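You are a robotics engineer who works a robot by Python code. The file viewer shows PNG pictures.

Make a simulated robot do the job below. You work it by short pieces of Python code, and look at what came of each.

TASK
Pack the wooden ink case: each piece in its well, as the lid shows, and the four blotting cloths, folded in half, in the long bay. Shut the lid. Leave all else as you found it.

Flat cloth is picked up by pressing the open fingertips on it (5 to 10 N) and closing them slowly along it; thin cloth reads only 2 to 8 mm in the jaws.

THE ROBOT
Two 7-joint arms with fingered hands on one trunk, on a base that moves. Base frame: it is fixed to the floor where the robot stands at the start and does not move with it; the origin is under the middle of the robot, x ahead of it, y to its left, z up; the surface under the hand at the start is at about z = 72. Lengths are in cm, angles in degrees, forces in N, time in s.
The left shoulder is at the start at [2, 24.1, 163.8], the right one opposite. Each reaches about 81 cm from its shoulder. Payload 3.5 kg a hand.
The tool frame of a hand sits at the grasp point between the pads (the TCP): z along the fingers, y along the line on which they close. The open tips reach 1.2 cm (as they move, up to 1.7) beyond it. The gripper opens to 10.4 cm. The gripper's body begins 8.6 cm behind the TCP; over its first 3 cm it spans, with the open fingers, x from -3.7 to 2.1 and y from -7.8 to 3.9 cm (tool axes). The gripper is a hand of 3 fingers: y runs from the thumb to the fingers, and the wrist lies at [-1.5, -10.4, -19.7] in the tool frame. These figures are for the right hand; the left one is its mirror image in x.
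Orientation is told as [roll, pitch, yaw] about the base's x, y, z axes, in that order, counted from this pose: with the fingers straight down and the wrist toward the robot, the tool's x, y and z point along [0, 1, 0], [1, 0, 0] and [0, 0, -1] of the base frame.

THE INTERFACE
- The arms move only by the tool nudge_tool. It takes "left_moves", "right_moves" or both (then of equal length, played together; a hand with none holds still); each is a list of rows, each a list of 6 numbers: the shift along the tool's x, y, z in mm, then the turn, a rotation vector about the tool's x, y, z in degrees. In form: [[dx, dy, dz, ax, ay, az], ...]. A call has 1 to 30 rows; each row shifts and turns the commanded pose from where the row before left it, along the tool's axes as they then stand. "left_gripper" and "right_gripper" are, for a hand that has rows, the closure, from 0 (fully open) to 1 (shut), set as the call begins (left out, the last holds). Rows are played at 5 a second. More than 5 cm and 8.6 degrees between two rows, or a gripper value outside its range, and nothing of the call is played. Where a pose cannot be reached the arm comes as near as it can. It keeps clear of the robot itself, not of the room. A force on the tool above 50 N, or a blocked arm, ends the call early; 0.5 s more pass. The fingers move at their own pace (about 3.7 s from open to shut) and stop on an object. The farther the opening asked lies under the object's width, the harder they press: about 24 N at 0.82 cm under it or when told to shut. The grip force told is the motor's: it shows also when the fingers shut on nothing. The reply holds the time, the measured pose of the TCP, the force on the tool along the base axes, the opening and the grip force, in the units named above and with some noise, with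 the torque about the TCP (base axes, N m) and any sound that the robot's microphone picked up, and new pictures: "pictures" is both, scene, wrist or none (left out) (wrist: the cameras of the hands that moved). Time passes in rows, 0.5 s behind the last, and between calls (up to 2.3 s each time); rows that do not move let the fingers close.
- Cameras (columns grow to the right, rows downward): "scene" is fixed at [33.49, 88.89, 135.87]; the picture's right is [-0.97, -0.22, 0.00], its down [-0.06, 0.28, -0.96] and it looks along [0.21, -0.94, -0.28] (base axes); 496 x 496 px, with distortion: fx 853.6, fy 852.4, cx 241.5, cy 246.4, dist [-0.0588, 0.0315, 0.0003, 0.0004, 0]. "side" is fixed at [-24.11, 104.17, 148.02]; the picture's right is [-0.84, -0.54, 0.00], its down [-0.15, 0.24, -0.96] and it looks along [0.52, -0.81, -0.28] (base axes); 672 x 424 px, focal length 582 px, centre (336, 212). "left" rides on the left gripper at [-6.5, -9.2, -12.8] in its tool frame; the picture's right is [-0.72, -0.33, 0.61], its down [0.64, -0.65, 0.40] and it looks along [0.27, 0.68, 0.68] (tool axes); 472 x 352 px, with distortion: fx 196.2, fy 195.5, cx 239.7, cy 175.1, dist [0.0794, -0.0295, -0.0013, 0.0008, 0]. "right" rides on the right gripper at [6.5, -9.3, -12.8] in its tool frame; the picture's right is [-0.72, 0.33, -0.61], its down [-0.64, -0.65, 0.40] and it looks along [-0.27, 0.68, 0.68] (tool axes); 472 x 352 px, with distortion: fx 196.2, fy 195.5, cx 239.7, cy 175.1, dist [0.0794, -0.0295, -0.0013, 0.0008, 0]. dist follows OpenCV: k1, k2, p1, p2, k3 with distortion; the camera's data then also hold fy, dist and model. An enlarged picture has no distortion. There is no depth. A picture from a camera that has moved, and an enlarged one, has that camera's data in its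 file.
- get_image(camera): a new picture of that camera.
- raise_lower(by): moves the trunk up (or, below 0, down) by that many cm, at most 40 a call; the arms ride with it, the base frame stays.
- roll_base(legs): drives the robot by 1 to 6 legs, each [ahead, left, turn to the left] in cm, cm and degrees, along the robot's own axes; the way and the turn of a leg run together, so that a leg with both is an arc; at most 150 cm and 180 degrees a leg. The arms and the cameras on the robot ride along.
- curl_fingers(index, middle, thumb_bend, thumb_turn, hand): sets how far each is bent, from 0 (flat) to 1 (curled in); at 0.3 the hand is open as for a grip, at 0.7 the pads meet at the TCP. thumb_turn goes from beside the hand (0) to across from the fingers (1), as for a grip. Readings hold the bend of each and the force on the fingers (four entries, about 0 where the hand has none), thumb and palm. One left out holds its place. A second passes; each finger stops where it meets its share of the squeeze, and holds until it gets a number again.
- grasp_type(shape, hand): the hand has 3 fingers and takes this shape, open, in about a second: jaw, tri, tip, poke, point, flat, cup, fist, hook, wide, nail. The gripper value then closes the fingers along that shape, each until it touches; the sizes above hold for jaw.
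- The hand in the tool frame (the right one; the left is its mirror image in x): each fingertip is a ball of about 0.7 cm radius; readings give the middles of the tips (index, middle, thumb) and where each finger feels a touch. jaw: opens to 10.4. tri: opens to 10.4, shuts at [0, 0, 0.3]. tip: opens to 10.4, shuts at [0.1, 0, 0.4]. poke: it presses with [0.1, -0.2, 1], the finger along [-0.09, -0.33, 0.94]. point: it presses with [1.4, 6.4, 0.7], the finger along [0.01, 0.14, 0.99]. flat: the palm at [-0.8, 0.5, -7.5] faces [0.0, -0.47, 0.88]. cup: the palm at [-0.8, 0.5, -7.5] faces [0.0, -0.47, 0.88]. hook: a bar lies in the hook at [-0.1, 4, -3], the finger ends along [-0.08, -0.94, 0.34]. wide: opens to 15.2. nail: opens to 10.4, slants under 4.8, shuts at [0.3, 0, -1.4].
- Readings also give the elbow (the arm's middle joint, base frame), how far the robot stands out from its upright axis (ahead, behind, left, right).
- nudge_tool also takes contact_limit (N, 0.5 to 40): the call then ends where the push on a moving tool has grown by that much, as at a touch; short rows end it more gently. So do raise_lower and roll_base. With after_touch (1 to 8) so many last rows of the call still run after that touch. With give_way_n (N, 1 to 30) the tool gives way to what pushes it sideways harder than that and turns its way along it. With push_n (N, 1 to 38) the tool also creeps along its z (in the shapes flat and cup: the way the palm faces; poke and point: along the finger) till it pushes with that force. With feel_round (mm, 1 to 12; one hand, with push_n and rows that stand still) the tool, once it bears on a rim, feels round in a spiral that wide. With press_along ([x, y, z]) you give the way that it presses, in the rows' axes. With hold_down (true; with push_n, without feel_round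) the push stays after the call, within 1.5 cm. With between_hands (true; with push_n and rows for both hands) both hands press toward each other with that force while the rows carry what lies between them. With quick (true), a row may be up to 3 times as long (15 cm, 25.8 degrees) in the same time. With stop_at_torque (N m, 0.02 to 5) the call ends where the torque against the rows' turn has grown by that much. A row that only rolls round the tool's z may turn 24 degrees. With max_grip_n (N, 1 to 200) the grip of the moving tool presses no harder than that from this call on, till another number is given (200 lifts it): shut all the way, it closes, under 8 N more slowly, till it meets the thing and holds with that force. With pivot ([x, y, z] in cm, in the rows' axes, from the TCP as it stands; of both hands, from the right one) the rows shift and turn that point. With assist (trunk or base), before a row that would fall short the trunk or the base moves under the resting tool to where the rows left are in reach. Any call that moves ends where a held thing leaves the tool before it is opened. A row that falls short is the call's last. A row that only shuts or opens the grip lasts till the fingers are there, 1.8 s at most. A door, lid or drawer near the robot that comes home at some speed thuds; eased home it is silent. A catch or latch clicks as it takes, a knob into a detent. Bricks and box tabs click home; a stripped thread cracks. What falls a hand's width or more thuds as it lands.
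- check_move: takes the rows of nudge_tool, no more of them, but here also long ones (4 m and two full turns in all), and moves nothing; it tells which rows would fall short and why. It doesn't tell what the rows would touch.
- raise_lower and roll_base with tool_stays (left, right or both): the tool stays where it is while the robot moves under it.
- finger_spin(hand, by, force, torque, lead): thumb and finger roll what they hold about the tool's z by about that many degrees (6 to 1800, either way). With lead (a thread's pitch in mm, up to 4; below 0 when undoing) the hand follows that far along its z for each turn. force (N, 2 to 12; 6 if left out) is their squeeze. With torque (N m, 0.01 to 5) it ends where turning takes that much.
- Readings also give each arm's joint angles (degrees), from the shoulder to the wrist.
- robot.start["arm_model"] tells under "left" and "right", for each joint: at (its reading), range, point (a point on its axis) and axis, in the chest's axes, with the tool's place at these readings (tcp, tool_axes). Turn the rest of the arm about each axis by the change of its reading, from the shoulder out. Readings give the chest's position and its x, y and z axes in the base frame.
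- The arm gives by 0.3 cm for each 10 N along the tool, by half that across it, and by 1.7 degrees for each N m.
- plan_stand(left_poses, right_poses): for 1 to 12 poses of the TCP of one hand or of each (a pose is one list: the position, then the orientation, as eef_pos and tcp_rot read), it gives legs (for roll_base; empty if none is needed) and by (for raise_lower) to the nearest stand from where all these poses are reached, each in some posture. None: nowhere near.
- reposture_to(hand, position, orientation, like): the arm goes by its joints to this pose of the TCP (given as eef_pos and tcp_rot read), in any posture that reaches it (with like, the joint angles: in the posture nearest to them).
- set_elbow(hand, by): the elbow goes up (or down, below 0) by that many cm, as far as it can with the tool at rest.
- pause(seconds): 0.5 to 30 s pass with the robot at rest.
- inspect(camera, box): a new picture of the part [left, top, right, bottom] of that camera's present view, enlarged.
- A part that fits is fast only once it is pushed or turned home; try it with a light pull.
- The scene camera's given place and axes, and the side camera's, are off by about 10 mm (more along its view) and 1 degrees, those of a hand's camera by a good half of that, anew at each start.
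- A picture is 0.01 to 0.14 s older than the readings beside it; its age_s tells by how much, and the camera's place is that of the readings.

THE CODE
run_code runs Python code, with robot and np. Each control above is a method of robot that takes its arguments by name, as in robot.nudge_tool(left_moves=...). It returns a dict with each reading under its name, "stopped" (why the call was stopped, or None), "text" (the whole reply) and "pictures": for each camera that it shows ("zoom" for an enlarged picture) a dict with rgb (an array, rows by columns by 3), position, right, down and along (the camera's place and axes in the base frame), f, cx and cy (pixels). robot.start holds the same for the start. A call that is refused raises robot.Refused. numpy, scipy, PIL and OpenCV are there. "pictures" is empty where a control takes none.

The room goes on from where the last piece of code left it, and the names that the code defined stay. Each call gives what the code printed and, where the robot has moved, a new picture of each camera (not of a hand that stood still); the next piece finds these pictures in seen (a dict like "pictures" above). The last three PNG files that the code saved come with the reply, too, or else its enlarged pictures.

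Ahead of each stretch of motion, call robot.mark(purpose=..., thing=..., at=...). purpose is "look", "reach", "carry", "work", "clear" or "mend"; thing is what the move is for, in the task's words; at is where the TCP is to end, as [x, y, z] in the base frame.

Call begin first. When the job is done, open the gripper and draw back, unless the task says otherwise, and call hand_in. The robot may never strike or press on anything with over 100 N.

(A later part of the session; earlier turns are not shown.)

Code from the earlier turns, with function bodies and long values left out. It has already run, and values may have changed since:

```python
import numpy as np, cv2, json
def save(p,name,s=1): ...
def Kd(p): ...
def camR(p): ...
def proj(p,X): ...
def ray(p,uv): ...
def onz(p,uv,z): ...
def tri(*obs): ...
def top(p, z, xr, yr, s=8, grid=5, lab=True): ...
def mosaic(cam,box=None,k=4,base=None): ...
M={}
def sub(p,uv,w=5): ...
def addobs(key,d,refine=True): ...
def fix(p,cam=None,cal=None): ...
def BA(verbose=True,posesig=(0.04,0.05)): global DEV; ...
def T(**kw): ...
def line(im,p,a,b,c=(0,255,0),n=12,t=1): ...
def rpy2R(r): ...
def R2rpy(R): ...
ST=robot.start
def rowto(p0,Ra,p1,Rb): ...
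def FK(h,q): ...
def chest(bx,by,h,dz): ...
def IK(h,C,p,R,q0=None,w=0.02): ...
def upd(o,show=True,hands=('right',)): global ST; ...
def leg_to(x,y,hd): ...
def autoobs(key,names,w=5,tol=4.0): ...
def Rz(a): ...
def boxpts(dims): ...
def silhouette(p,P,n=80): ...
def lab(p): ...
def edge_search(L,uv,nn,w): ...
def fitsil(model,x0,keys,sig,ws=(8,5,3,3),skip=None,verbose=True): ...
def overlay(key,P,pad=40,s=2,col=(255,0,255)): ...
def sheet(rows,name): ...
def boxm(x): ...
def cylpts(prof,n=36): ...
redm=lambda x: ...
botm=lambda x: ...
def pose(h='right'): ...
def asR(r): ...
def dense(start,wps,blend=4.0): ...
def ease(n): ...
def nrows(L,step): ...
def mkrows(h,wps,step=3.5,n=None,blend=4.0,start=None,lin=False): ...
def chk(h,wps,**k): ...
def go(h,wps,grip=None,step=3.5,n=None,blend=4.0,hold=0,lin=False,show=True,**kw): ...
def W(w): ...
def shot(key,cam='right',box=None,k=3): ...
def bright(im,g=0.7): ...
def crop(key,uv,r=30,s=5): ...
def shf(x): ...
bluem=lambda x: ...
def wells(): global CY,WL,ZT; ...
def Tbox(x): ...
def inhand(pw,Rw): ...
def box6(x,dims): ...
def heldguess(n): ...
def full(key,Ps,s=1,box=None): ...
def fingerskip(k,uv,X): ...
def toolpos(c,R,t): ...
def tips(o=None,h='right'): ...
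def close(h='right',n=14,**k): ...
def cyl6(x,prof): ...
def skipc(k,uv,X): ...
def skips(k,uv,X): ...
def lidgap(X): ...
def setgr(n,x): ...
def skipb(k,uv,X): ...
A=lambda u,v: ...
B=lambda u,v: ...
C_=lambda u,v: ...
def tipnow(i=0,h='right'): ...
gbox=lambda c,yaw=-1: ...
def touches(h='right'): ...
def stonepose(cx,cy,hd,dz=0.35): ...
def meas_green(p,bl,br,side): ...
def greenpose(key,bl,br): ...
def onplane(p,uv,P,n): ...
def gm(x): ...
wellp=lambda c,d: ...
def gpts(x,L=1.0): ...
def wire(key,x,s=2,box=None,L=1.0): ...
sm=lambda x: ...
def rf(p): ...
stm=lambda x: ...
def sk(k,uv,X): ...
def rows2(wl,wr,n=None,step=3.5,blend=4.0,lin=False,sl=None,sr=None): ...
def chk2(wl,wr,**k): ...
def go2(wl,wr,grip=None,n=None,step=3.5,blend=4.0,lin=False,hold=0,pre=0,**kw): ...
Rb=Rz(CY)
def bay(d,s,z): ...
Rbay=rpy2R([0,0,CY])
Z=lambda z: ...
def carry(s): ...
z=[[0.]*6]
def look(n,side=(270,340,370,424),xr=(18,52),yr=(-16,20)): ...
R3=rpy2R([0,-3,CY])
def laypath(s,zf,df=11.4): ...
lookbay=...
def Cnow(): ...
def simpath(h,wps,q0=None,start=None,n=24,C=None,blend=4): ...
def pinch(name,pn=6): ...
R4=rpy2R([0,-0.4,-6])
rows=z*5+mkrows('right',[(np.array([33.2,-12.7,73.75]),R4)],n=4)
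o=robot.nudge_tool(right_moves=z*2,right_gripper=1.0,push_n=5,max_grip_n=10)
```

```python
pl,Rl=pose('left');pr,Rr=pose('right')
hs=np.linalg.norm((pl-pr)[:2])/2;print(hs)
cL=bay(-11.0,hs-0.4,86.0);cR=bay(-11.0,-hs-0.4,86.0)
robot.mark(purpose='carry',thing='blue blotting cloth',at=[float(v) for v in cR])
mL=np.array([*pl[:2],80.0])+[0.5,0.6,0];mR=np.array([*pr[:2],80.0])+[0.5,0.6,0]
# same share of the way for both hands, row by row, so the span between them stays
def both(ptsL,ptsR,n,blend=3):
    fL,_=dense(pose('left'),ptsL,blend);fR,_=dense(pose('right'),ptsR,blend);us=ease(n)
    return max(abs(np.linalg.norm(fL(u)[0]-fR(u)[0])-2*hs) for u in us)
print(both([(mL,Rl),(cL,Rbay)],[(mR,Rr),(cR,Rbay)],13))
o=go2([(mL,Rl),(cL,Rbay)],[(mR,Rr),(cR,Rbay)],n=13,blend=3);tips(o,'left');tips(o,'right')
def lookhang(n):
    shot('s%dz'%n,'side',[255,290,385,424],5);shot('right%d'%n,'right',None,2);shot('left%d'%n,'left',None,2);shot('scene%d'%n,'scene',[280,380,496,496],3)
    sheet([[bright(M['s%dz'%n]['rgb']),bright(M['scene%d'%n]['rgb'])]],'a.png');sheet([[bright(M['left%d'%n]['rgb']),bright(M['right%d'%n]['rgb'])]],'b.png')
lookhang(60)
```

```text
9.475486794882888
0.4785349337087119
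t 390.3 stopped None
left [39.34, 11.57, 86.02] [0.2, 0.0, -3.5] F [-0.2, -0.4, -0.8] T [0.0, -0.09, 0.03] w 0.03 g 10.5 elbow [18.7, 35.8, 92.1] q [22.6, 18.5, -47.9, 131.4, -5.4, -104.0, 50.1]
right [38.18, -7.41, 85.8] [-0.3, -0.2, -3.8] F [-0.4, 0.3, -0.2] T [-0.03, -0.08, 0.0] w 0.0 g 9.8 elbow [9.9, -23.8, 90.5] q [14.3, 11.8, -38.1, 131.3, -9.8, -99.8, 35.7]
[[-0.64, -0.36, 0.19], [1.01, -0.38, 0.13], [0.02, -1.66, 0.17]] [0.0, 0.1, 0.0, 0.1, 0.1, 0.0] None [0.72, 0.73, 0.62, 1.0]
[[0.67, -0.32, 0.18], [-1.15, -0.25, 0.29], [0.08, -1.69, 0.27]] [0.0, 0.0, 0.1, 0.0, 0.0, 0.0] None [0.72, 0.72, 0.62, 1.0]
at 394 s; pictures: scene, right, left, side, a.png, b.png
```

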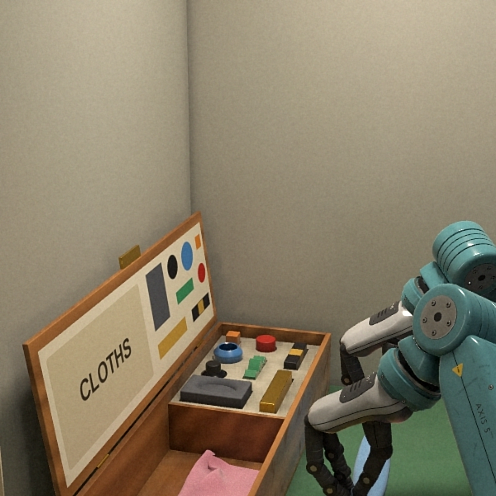

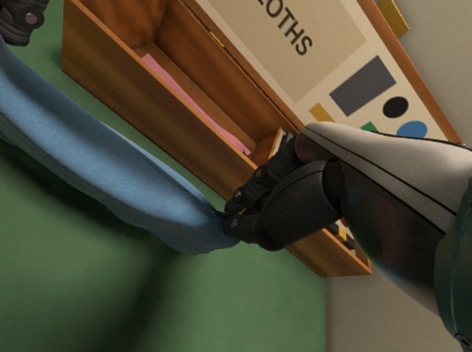

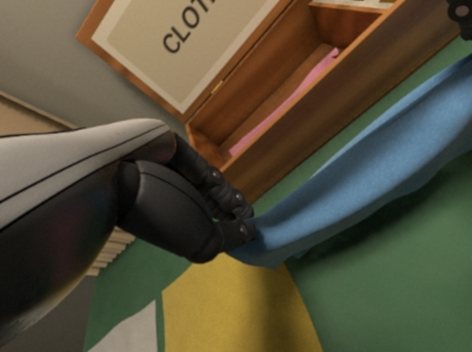

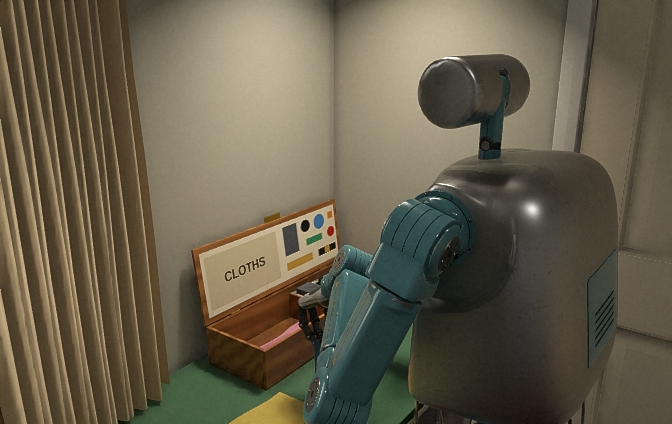

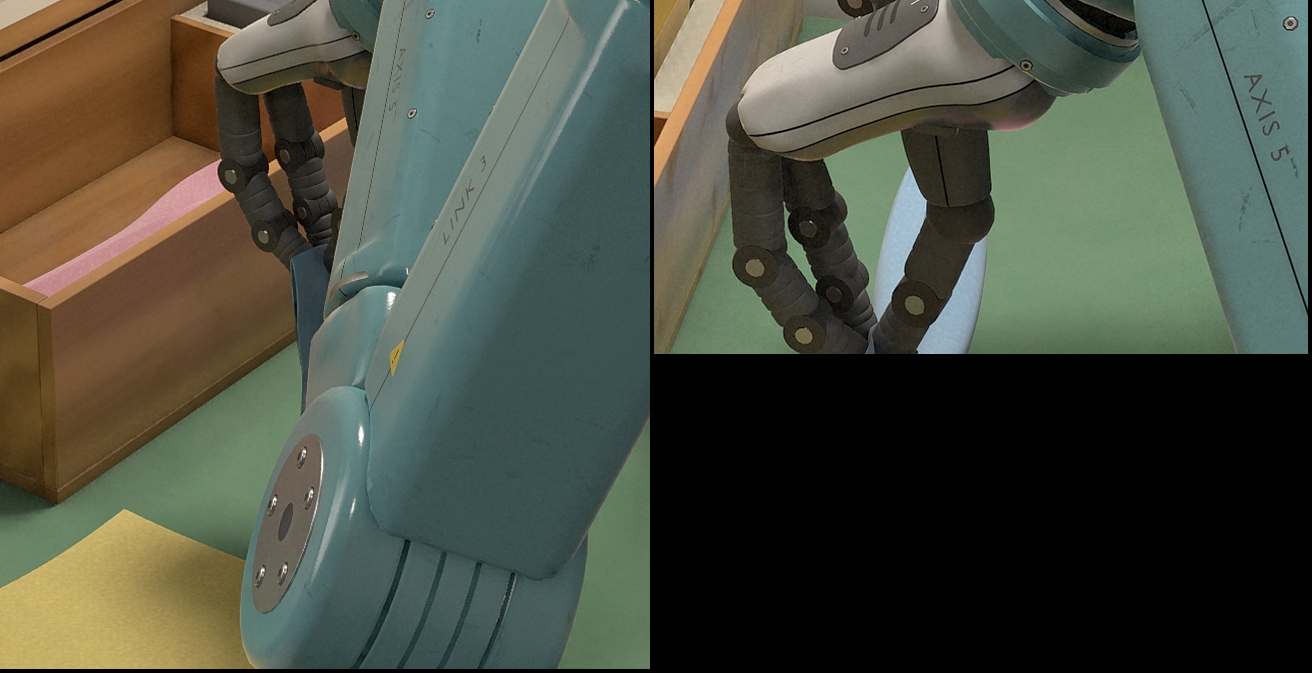

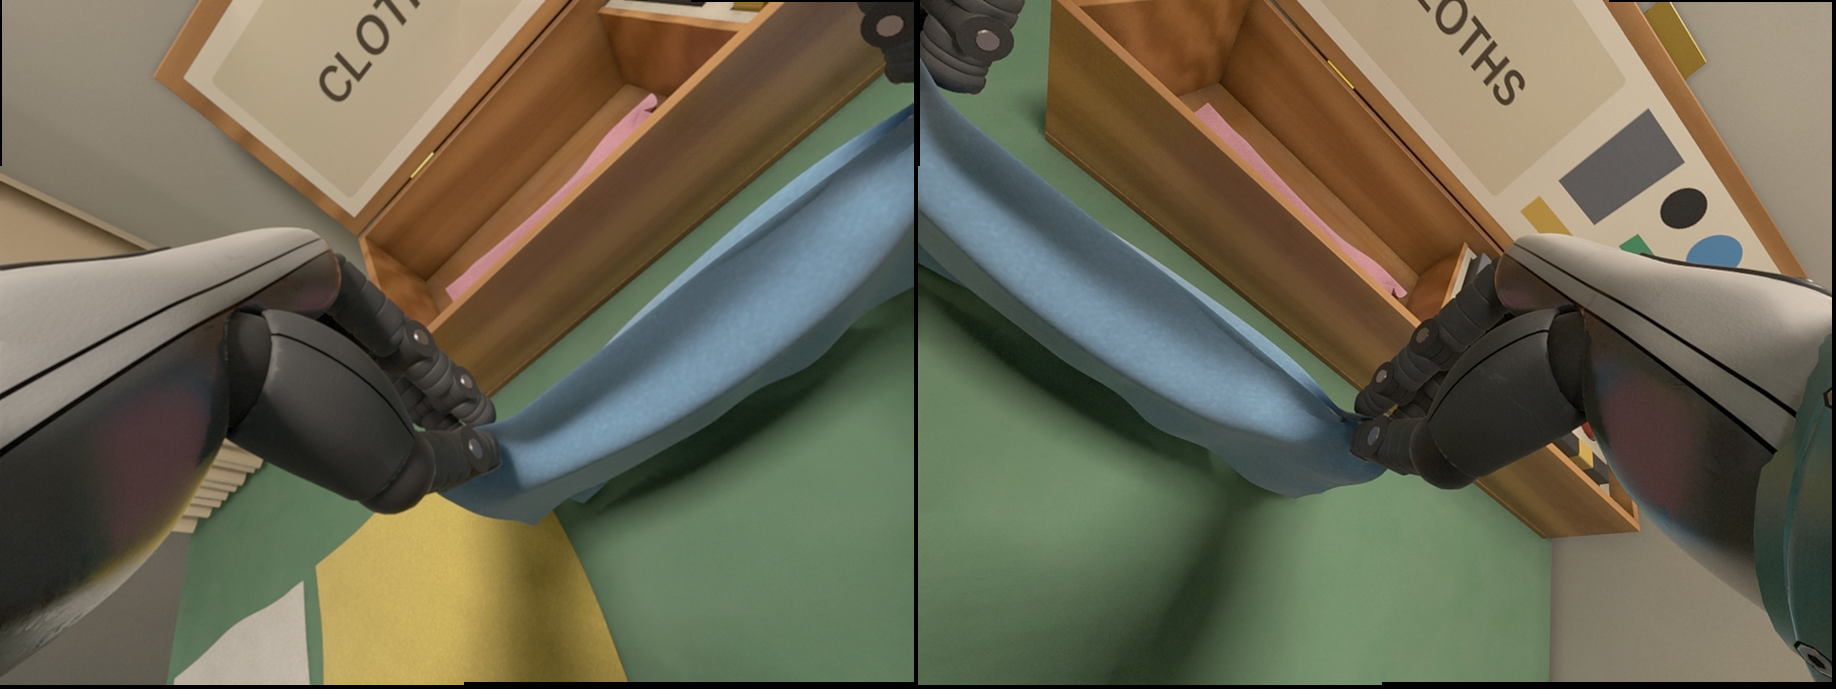

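```python
def tool_of(X,tp,tR): return tR.T@(np.array(X)-tp)
tp,tR=M['left51']['tcp']
X,r=T(s51z=(122,147),scene51=(843-683,191));print('PIP cap (open 2.3)',tool_of(X,tp,tR).round(2),r)
p_=fix(M['scene51'])
for nm,uv in [('PIP outer',(829-683,188)),('knuckle',(869-683,62)),('DIP outer',(861-683,266)),('flange low',(1180-683,52))]:
    print(nm,tool_of(onplane(p_,uv,tp+tR@np.array([1.2 if 'fl' not in nm else 1.5,0,0]),tR[:,0]),tp,tR).round(2))
tp,tR=M['left60']['tcp'];p_=fix(M['scene60'])
for nm,uv in [('PIP outer shut',(732-654,268)),('knuckle',(727-654,125)),('flange low',(1062-654,98)),('flange low2',(1125-654,75)),('thenar',(1040-654,120))]:
    print(nm,tool_of(onplane(p_,uv,tp+tR@np.array([1.2,0,0]),tR[:,0]),tp,tR).round(2))
print('pink heights',T(left51=(531,475),right51=(947-918,203)),T(left51=(540,452),right51=(1001-918,218)),T(right51=(1317-918,465),scene51=(1127-683,241)))
```

```text
PIP cap (open 2.3) [ 1.69  4.96 -3.01] [0.01 0.01]
PIP outer [ 1.2   5.73 -2.7 ]
knuckle [ 1.2   4.17 -8.11]
DIP outer [1.2  4.47 0.28]
flange low [  1.5   -7.38 -10.82]
PIP outer shut [ 1.2   3.79 -2.45]
knuckle [ 1.2   4.07 -7.82]
flange low [  1.2   -6.79 -10.37]
flange low2 [  1.2   -8.69 -11.44]
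thenar [ 1.2  -6.14 -9.49]
pink heights (array([61.69, 12.57, 74.76]), array([0.02, 0.02])) (array([63.82, 11.89, 72.69]), array([0.07, 0.07])) (array([ 60.24, -12.02,  74.43]), array([0.04, 0.04]))
at 394 s; pictures: none, as the robot has not moved
```

```python
R12=rpy2R([0,-12,CY]);R6b=rpy2R([0,-5,CY])
def laypath(s,zf,df=13.0): return [(bay(-4,s,90.0),Rbay),(bay(3,s,89),R3),(bay(7.8,s,zf+3.6),R6b),(bay(10.0,s,zf+0.7),rpy2R([0,-9,CY])),(bay(df,s,zf),R12)]
wl=laypath(hs+0.12-0.4,76.2);wr=laypath(-hs-0.12-0.4,76.2)
t=chk2(wl,wr,n=24,blend=3)
if 'every row' in t:
    robot.mark(purpose='carry',thing='blue blotting cloth',at=[float(v) for v in wr[-1][0]])
    o=go2(wl,wr,n=24,blend=3);tips(o,'left');tips(o,'right')
    lookbay(61)
```

```text
24 every row is in reach
left fingertips at the last pose, as now bent (base frame): [[62.9, 9.4, 75.9], [63.0, 11.0, 75.9], [61.6, 10.1, 75.6]]
right fingertips at the last pose, as now bent (base frame): [[61.7, -8.1, 75.8], [61.7, -9.9, 75.7], [60.3, -8.8, 75.4]]
t 399.3 stopped None
left [63.24, 10.0, 76.21] [-0.3, -11.9, -3.6] F [-0.5, -0.6, 0.3] T [0.07, -0.04, 0.09] w 0.03 g 9.7 elbow [26.9, 29.4, 95.8] q [40.5, 7.3, -42.2, 68.6, -7.5, -52.8, 48.1]
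right [61.95, -8.82, 76.06] [0.2, -11.7, -3.5] F [0.2, 0.1, 0.7] T [-0.04, 0.09, 0.02] w 0.0 g 10.2 elbow [23.0, -22.5, 96.2] q [41.9, 7.8, -44.0, 67.0, -4.6, -50.6, 46.4]
[[-0.64, -0.36, 0.19], [1.01, -0.38, 0.13], [0.02, -1.66, 0.17]] [0.0, 0.0, 0.0, 0.0, 0.0, 0.1] None [0.72, 0.73, 0.62, 1.0]
[[0.67, -0.32, 0.18], [-1.15, -0.25, 0.29], [-0.01, -1.61, 0.33]] [0.0, 0.0, 0.1, 0.0, 0.0, 0.0] None [0.72, 0.72, 0.62, 1.0]
at 399 s; pictures: scene, right, left, side, a.png, b.png
```

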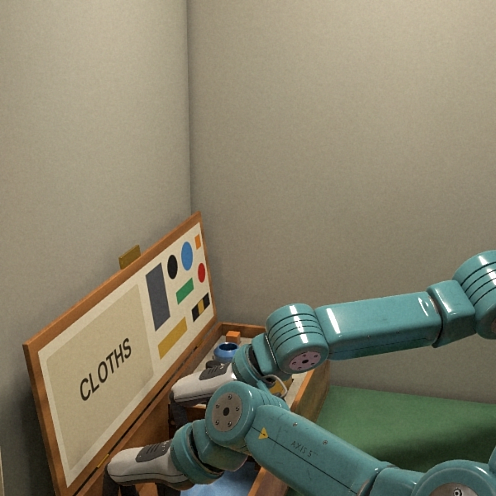

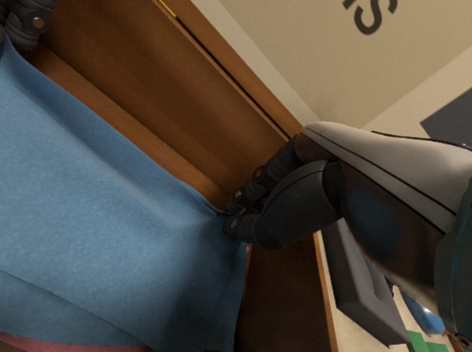

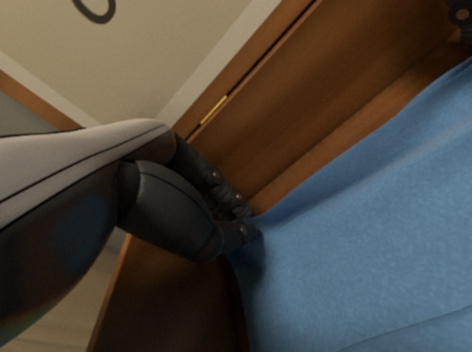

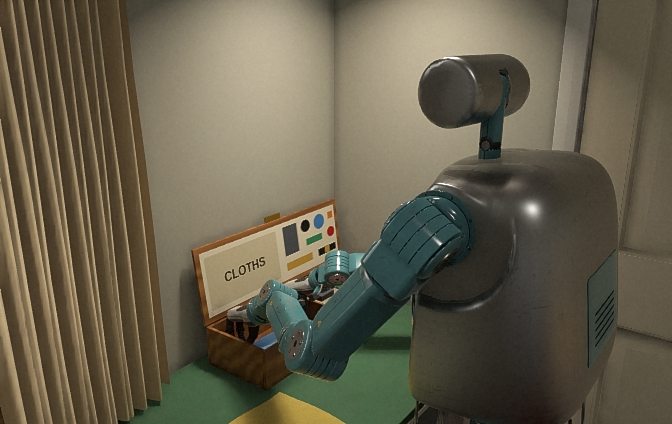

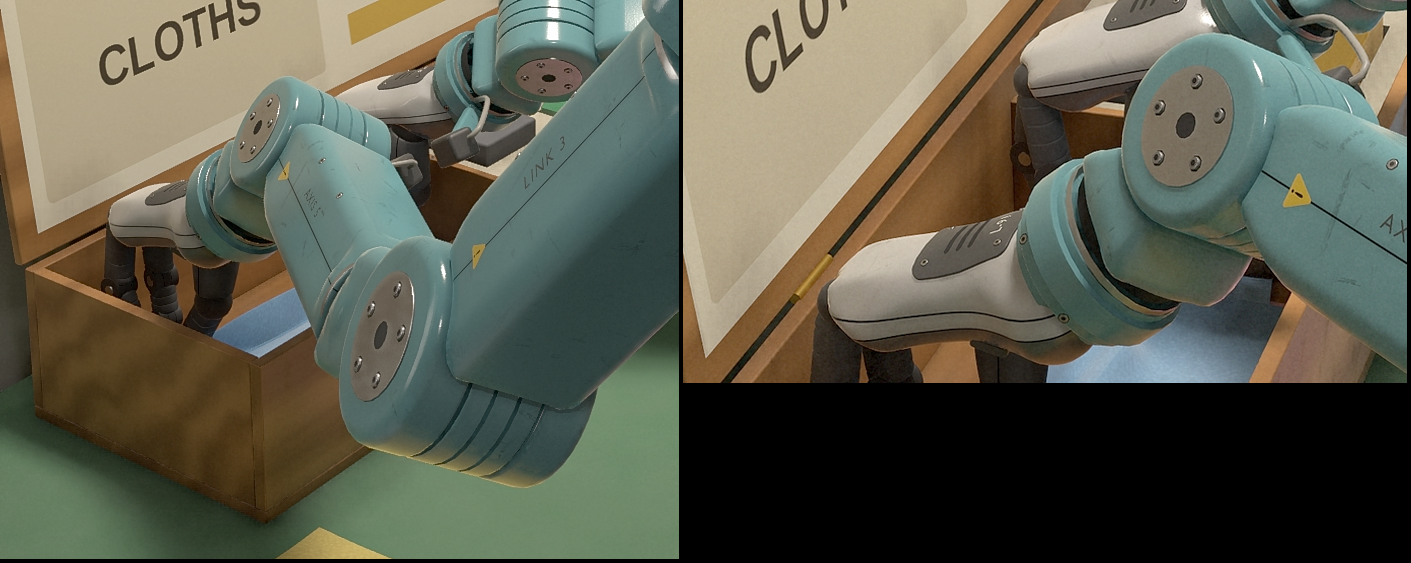

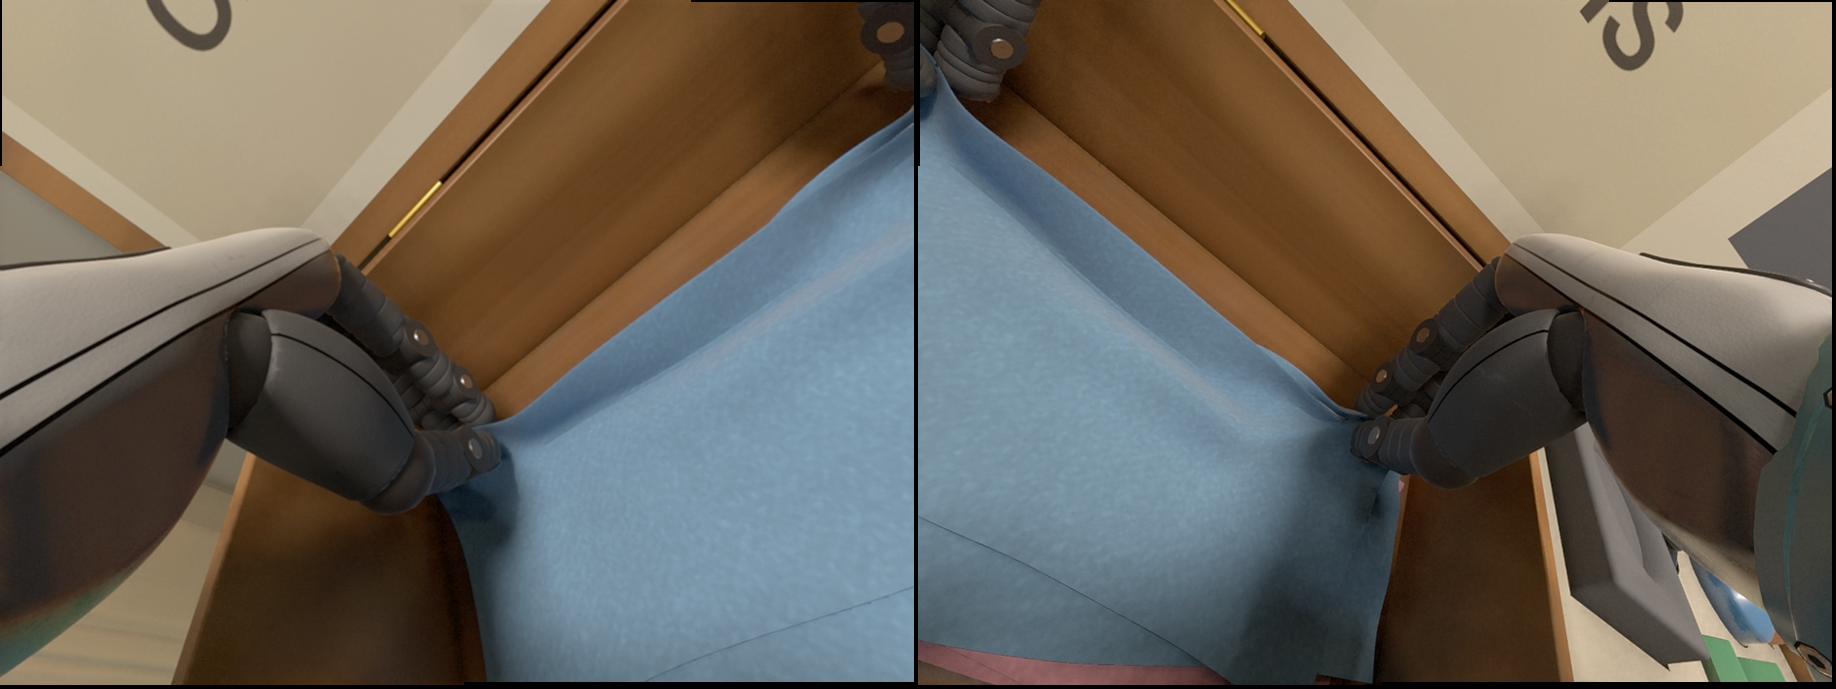

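```python
def release(name):
    pl,Rl=pose('left');pr,Rr=pose('right');u=Rb[:,0]
    robot.mark(purpose='clear',thing=name,at=[float(pr[0]-4),float(pr[1]),86.5])
    def rws(h,p,R):
        P=[(p,R),(p,R),(p-0.25*u,R),(p-0.6*u+Z(0.15),R),(p-0.95*u+Z(0.7),R)]
        r=[[float(v) for v in rowto(*P[i],*P[i+1])] for i in range(len(P)-1)]
        return r+mkrows(h,[(p-1.1*u+Z(5),R),(np.array([*(p-4*u)[:2],86.5]),R3)],n=8,blend=2,start=P[-1])
    o=robot.nudge_tool(left_moves=rws('left',pl,Rl),right_moves=rws('right',pr,Rr),left_gripper=W(1.6),right_gripper=W(1.6));upd(o,True,('left','right'));tips(o,'left');tips(o,'right')
    return o
o=release('blue blotting cloth')
lookbay(62)
sheet([[bright(top(fix(M[k]),74.6,(46,70),(-16,18),s=20)) for k in ('left62','right62')]],'c.png')
```

```text
t 402.9 stopped None
left [59.31, 10.31, 86.43] [0.2, -3.2, -3.7] F [-0.1, 0.1, -0.4] T [-0.02, -0.03, -0.01] w 1.6 g 0.1 elbow [29.5, 32.1, 98.0] q [46.7, 12.9, -43.3, 90.5, 8.1, -81.6, 43.6]
right [57.94, -8.62, 86.5] [0.0, -2.8, -3.3] F [0.1, 0.0, -0.5] T [-0.02, -0.03, 0.0] w 1.73 g 0.2 elbow [24.5, -24.8, 97.8] q [46.1, 11.7, -40.8, 89.6, 8.9, -80.4, 38.9]
[[-0.67, 1.51, 0.39], [1.09, 1.46, 0.38], [0.05, -1.67, 0.23]] [0.0, 0.0, 0.0, 0.1, 0.0, 0.0] None [0.63, 0.64, 0.64, 1.0]
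[[0.62, 1.47, 0.41], [-1.11, 1.51, 0.45], [-0.01, -1.61, 0.33]] [0.0, 0.0, 0.0, 0.0, 0.0, 0.0] None [0.63, 0.64, 0.63, 1.0]
at 403 s; pictures: scene, right, left, side, a.png, b.png, c.png
```

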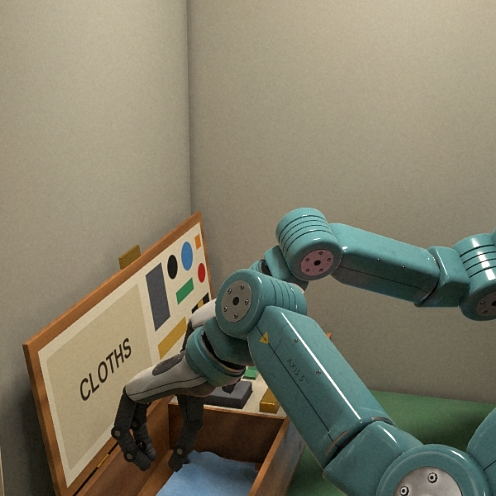

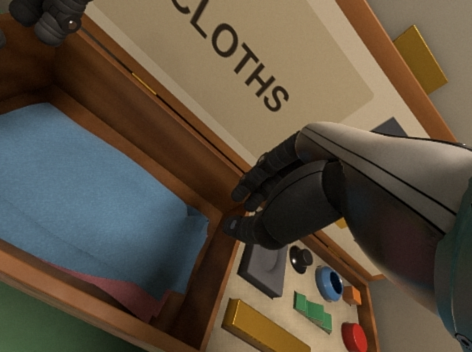

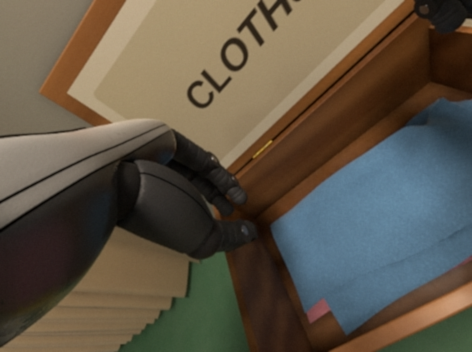

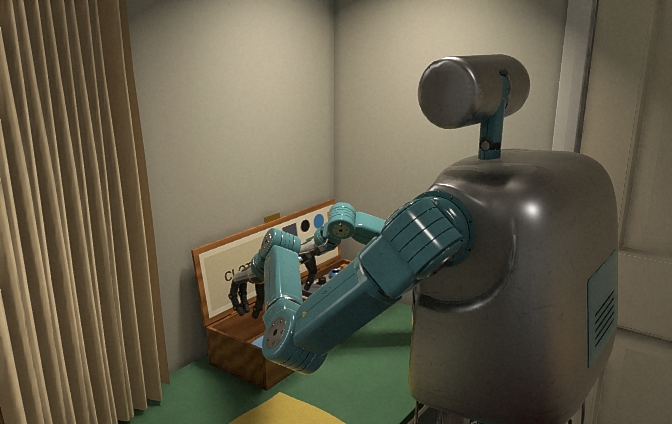

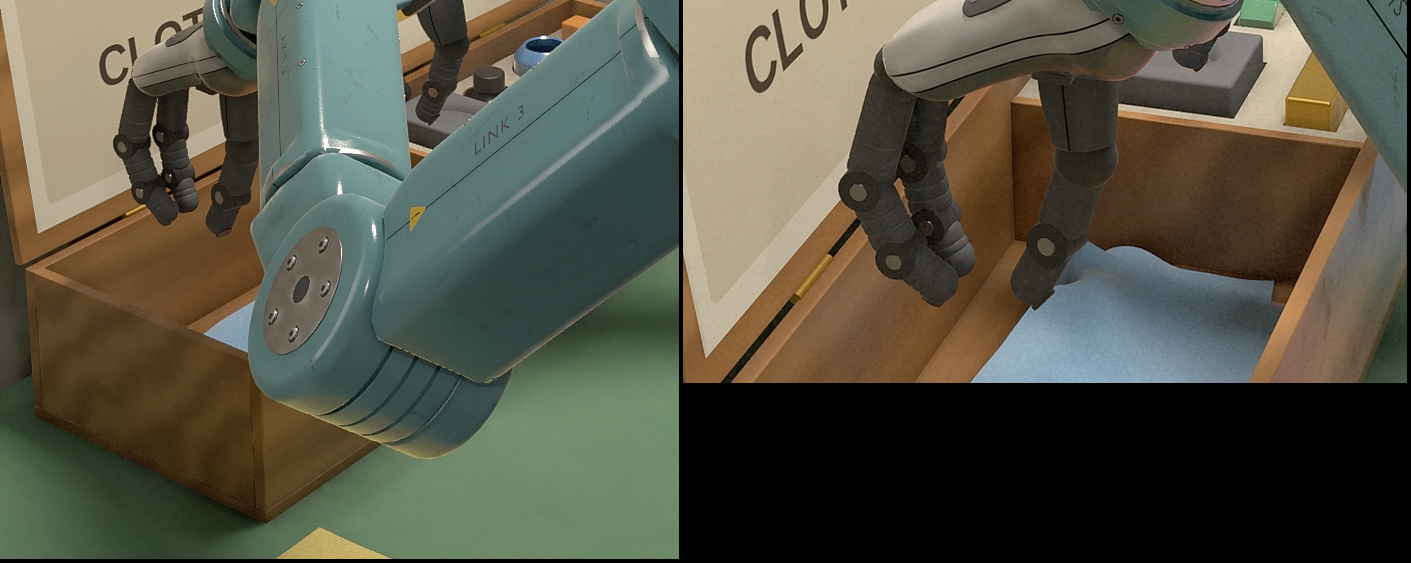

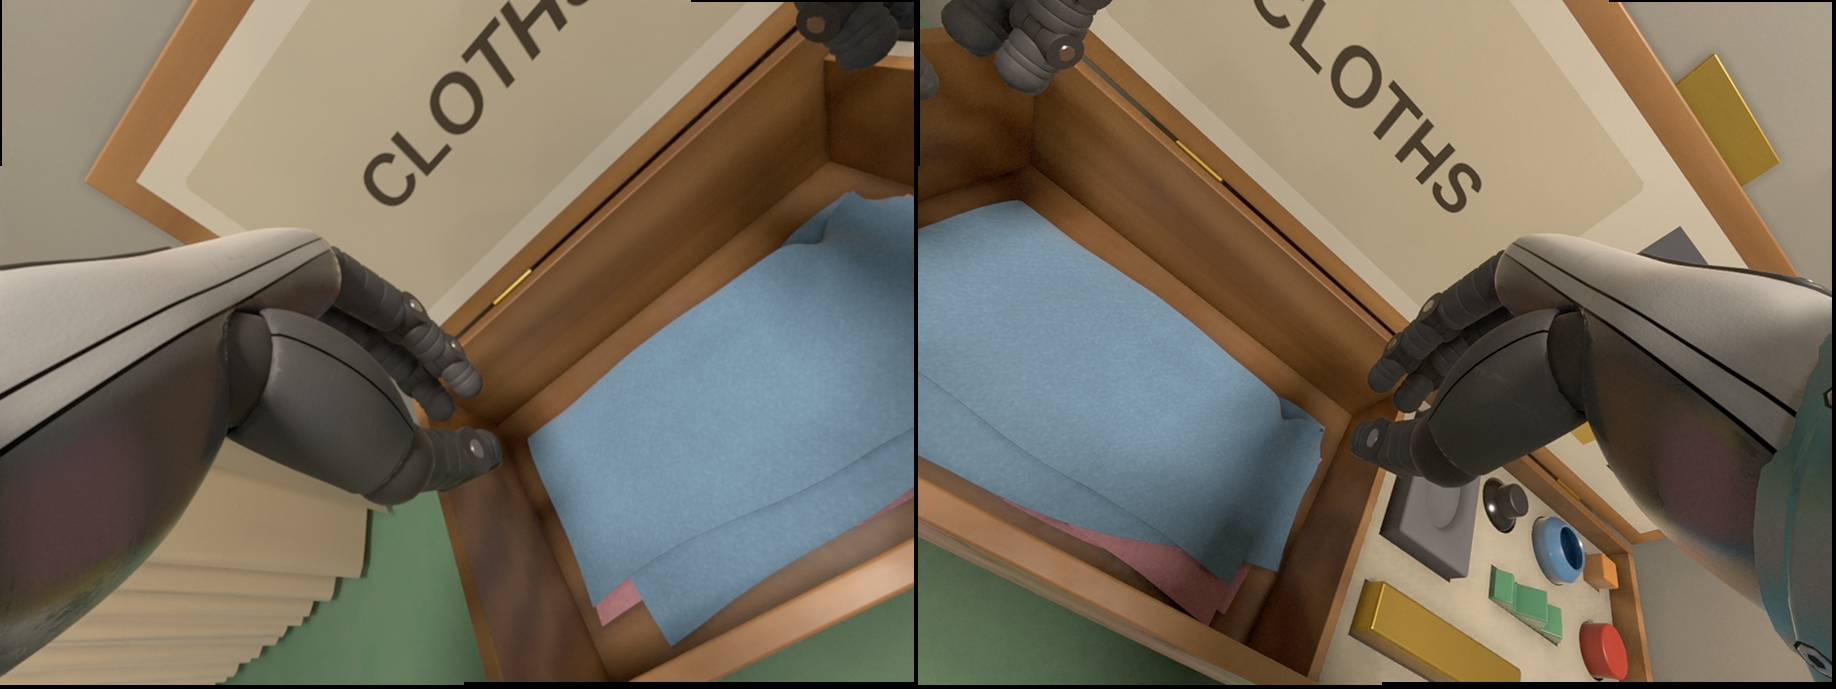

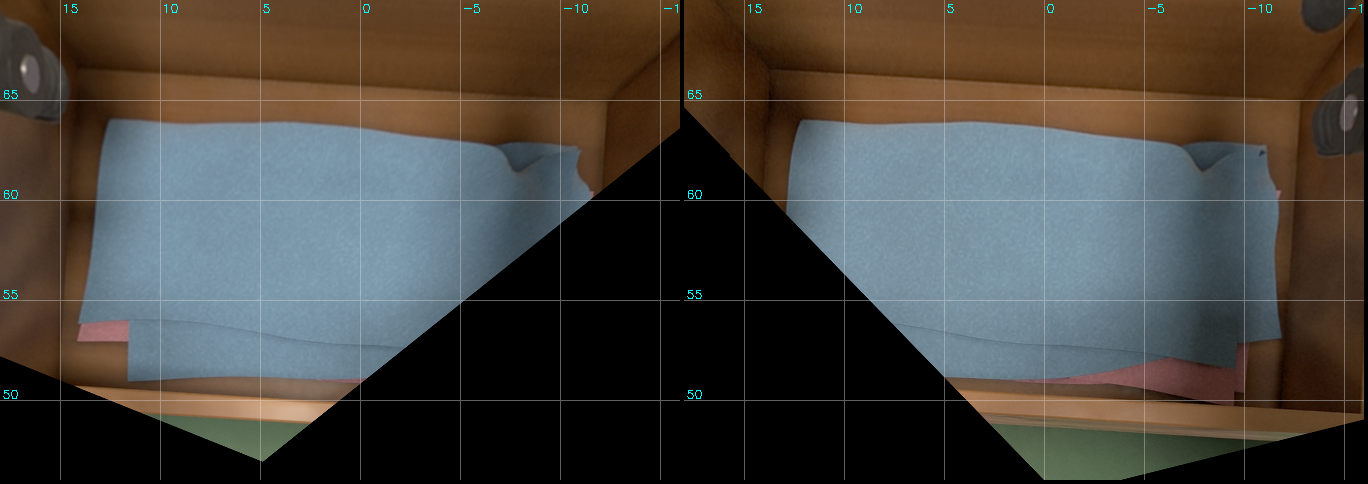

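```python
PL=np.array([36.45,37.8,0]);PR=np.array([34.8,18.8,0])
robot.mark(purpose='reach',thing='yellow blotting cloth',at=[34.8,18.8,73.3])
o=robot.roll_base(legs=[leg_to(-4.5,32.5,-4.8)]);upd(o,True,('left','right'));print(o['robot x, y, heading'],o['stands out'])
shot('right63','right',None,2);shot('left63','left',None,2)
Rp=rpy2R([0,-0.6,-5])
wl=[(PL+[6,-0.3,83.5],Rp),(PL+Z(77),Rp),(PL+Z(73.9),Rp)];wr=[(PR+[6,-0.3,84.5],Rp),(PR+Z(77),Rp),(PR+Z(73.9),Rp)]
t=chk2(wl,wr,n=12)
if 'every row' in t and not o['stopped']:
    o=go2(wl,wr,grip=W(6.4),n=12);print(o['stands out'])
    look(64,side=(200,360,340,424),xr=(19,53),yr=(11,47))
```

```text
t 405.1 stopped None
left [54.82, 37.1, 86.46] [0.2, -3.2, -3.5] F [0.2, 0.4, 0.2] T [-0.05, 0.07, -0.01] w 1.6 g 0.1 elbow [24.9, 58.8, 98.0] q [46.7, 12.9, -43.3, 90.5, 8.1, -81.6, 43.6]
right [53.55, 18.24, 86.5] [0.0, -2.8, -3.1] F [0.1, 0.4, -0.2] T [-0.06, -0.01, -0.03] w 1.73 g 0.1 elbow [20.1, 1.9, 97.8] q [46.1, 11.6, -40.8, 89.5, 8.9, -80.4, 39.0]
[-4.89, 31.96, -5.0] [64.0, 24.0, 36.0, 35.0]
12 every row is in reach
left fingertips at the last pose, as now bent (base frame): [[37.9, 37.1, 73.5], [38.0, 38.8, 73.5], [34.9, 37.9, 73.6]]
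right fingertips at the last pose, as now bent (base frame): [[36.4, 19.3, 73.5], [36.2, 17.6, 73.5], [33.2, 18.9, 73.6]]
t 407.9 stopped None
left [36.45, 37.86, 73.94] [0.1, -0.5, -5.1] F [-0.4, 0.0, 0.3] T [-0.03, -0.02, 0.05] w 6.43 g 0.0 elbow [12.1, 64.5, 91.9] q [18.8, 22.5, -54.2, 111.3, -9.2, -78.3, 58.3]
right [34.78, 18.83, 73.93] [-0.2, -0.7, -4.9] F [-0.4, 0.1, 0.3] T [-0.03, -0.04, 0.0] w 6.29 g 0.1 elbow [5.0, -2.2, 91.6] q [15.1, 22.6, -49.6, 112.7, -10.0, -77.1, 54.9]
[47.0, 24.0, 40.0, 41.0]
at 408 s; pictures: scene, right, left, side, a.png, b.png, c.png
```

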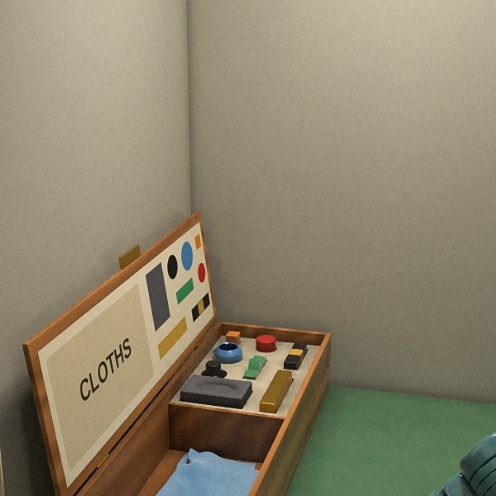

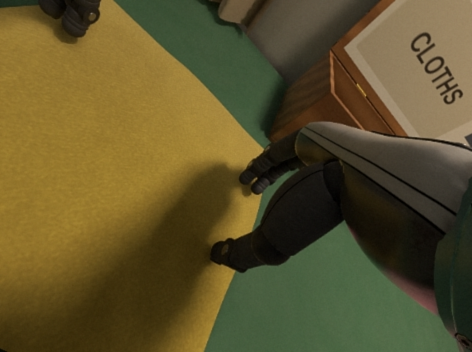

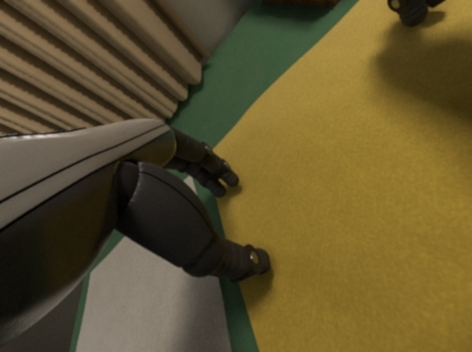

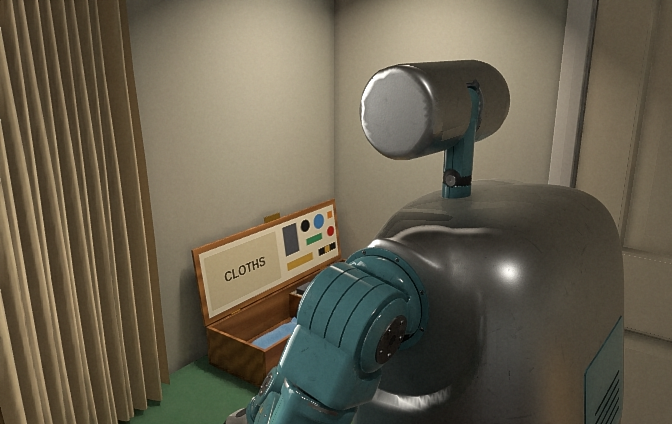

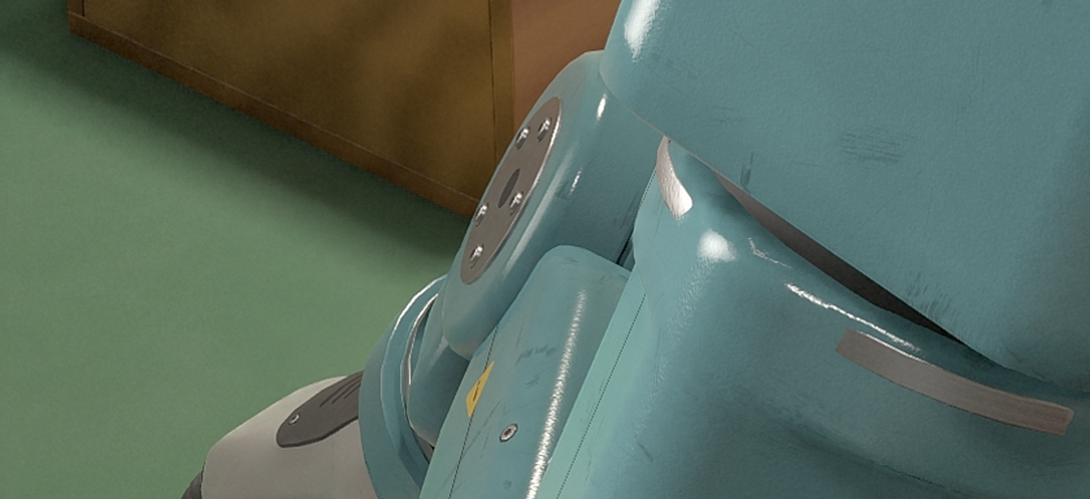

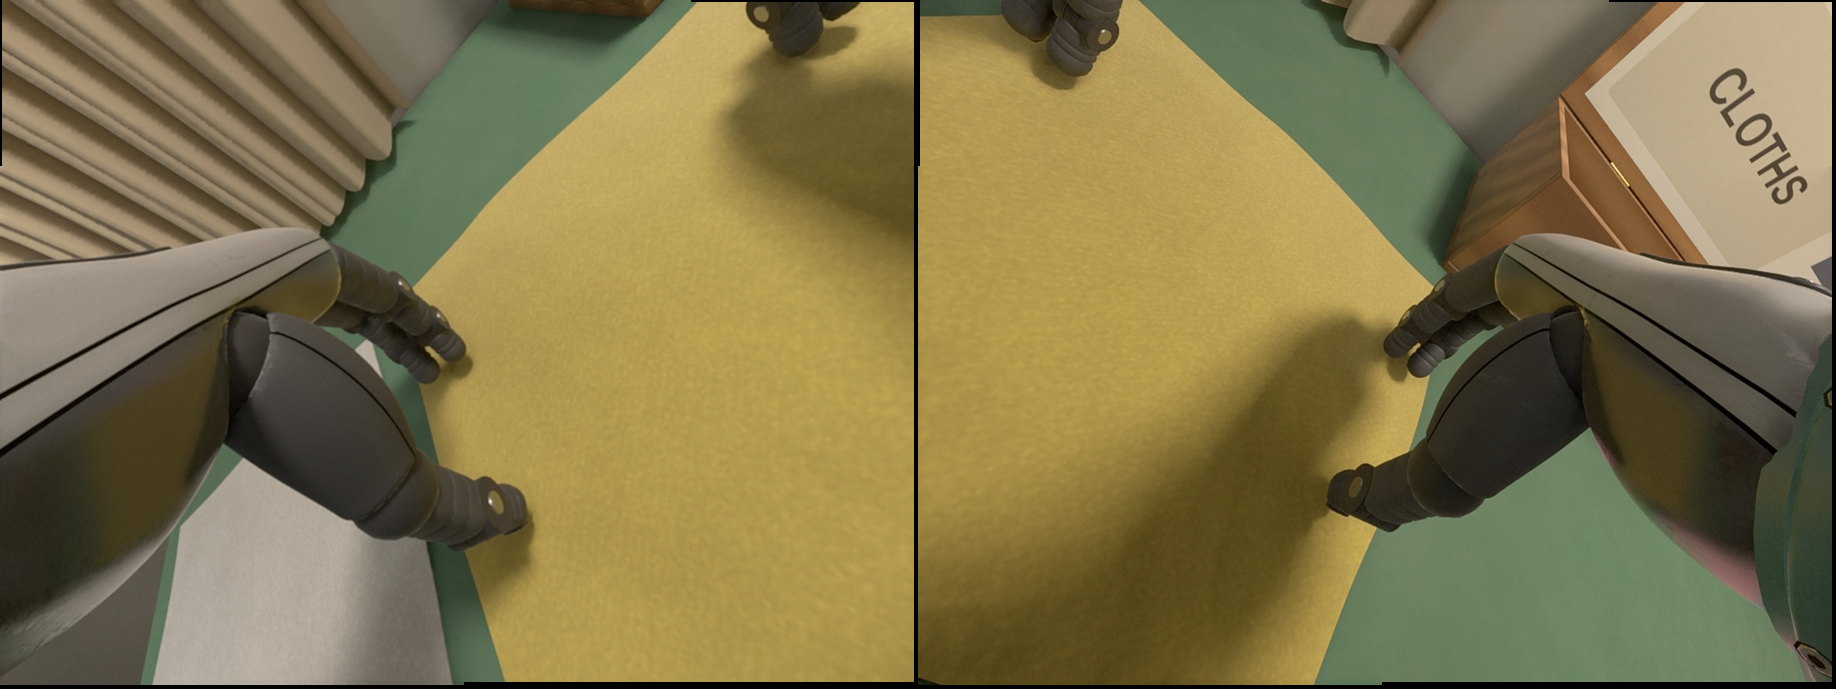

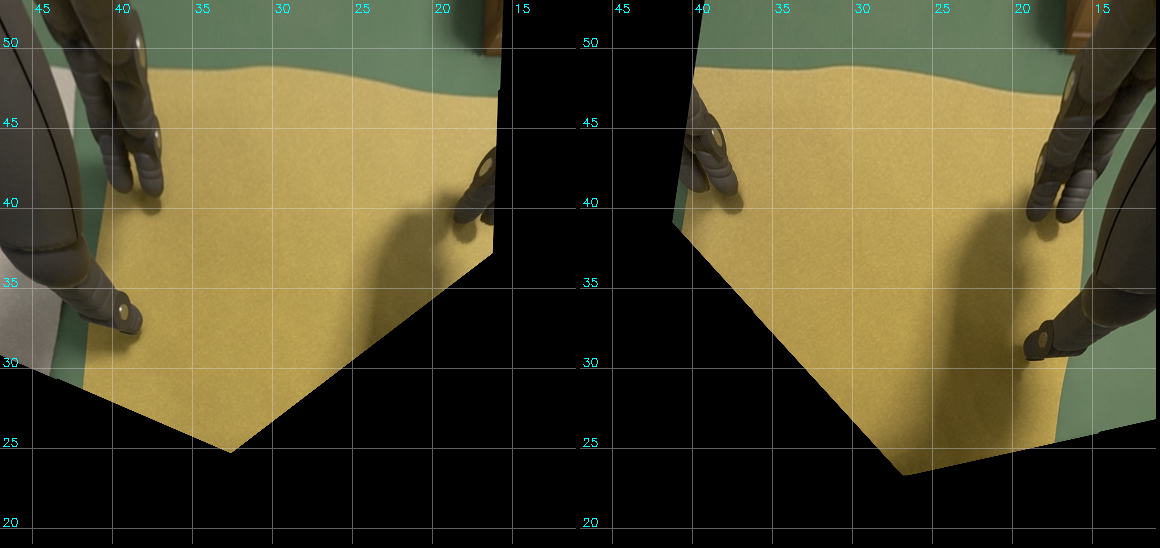

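```python
def press(name,pn=7):
    global T0
    T0={h:(np.array(ST[h+'_ft_force']),np.array(ST[h+'_ft_torque'])) for h in('left','right')}
    pr,_=pose('right');robot.mark(purpose='work',thing=name,at=[float(pr[0]),float(pr[1]),73.2])
    a=[[0,0,float((pose('left')[0][2]-73.4)*10),0,0,0]]+z*4;b=[[0,0,float((pr[2]-73.4)*10),0,0,0]]+z*4
    o=robot.nudge_tool(left_moves=a,right_moves=b,push_n=pn);upd(o,True,('left','right'));tips(o,'left');tips(o,'right');return cop()
def cop():
    r={}
    for h in('left','right'):
        F=np.array(ST[h+'_ft_force'])-T0[h][0];Tq=np.array(ST[h+'_ft_torque'])-T0[h][1]*0.5
        r[h]=(-1.1*F[0]-100*Tq[1])/F[2];print(h,'centre of pressure x %.1f'%r[h])
    return r
c_=press('yellow blotting cloth')
```

```text
t 409.5 stopped None
left [36.43, 37.84, 73.21] [0.1, -0.7, -5.2] F [-0.8, 1.5, 7.4] T [0.03, 0.11, 0.02] w 6.39 g 0.2 elbow [12.0, 64.5, 91.9] q [18.4, 22.3, -54.3, 109.8, -9.8, -76.8, 58.6]
right [34.84, 18.86, 73.21] [-0.1, -0.4, -4.9] F [0.6, -0.4, 7.6] T [-0.06, 0.34, 0.01] w 6.56 g 0.0 elbow [5.0, -2.0, 91.6] q [15.0, 22.3, -49.5, 111.1, -9.9, -75.8, 55.0]
[[-0.61, 3.82, 0.38], [1.13, 3.9, 0.36], [0.05, -3.99, 0.33]] [0.1, 0.0, 0.1, 0.0, 0.1, 0.0] None [0.46, 0.46, 0.45, 1.0]
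[[0.57, 3.89, 0.36], [-1.09, 3.94, 0.39], [-0.01, -4.07, 0.31]] [0.0, 0.1, 0.0, 0.0, 0.1, 0.1] None [0.45, 0.45, 0.44, 1.0]
left centre of pressure x -1.6
right centre of pressure x -5.1
at 409 s; pictures: scene, right, left, side
```

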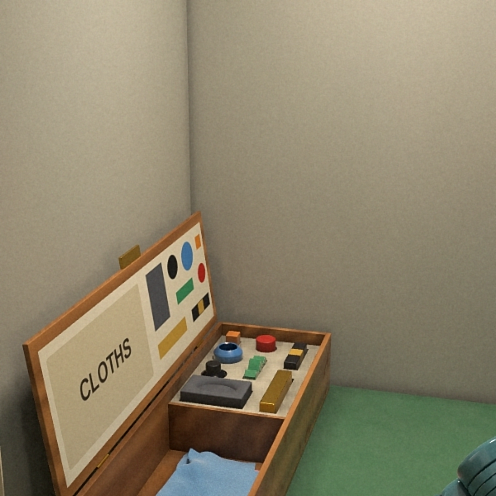

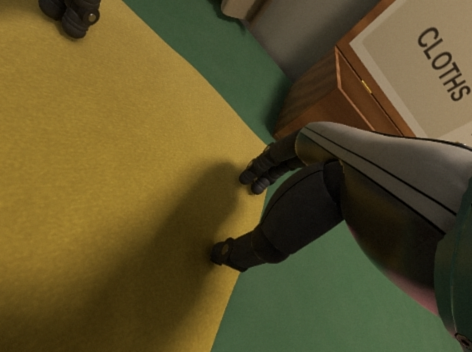

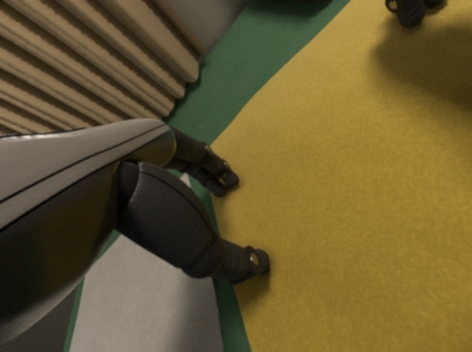

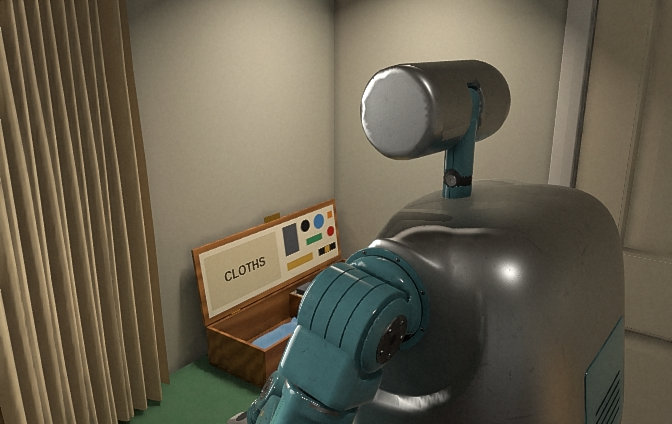

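```python
o=robot.nudge_tool(left_moves=[[0,0,0,0.2,0,0]]+z*3,right_moves=[[0,0,0,1.1,0,0]]+z*3,push_n=7);upd(o,True,('left','right'));c_=cop()
```

```text
t 410.6 stopped None
left [36.45, 37.85, 73.21] [0.1, -0.8, -5.1] F [-1.9, 1.0, 7.0] T [0.12, -0.04, -0.01] w 6.29 g 0.1 elbow [11.9, 64.4, 91.9] q [18.4, 22.3, -54.3, 109.8, -9.9, -76.8, 58.6]
right [34.87, 18.8, 73.19] [0.0, 0.0, -4.9] F [-0.2, -0.9, 7.2] T [-0.16, -0.2, -0.03] w 6.43 g 0.1 elbow [5.0, -2.0, 91.6] q [15.1, 22.3, -49.3, 110.9, -9.4, -75.9, 54.8]
left centre of pressure x 0.7
right centre of pressure x 2.6
at 411 s; pictures: scene, side
```

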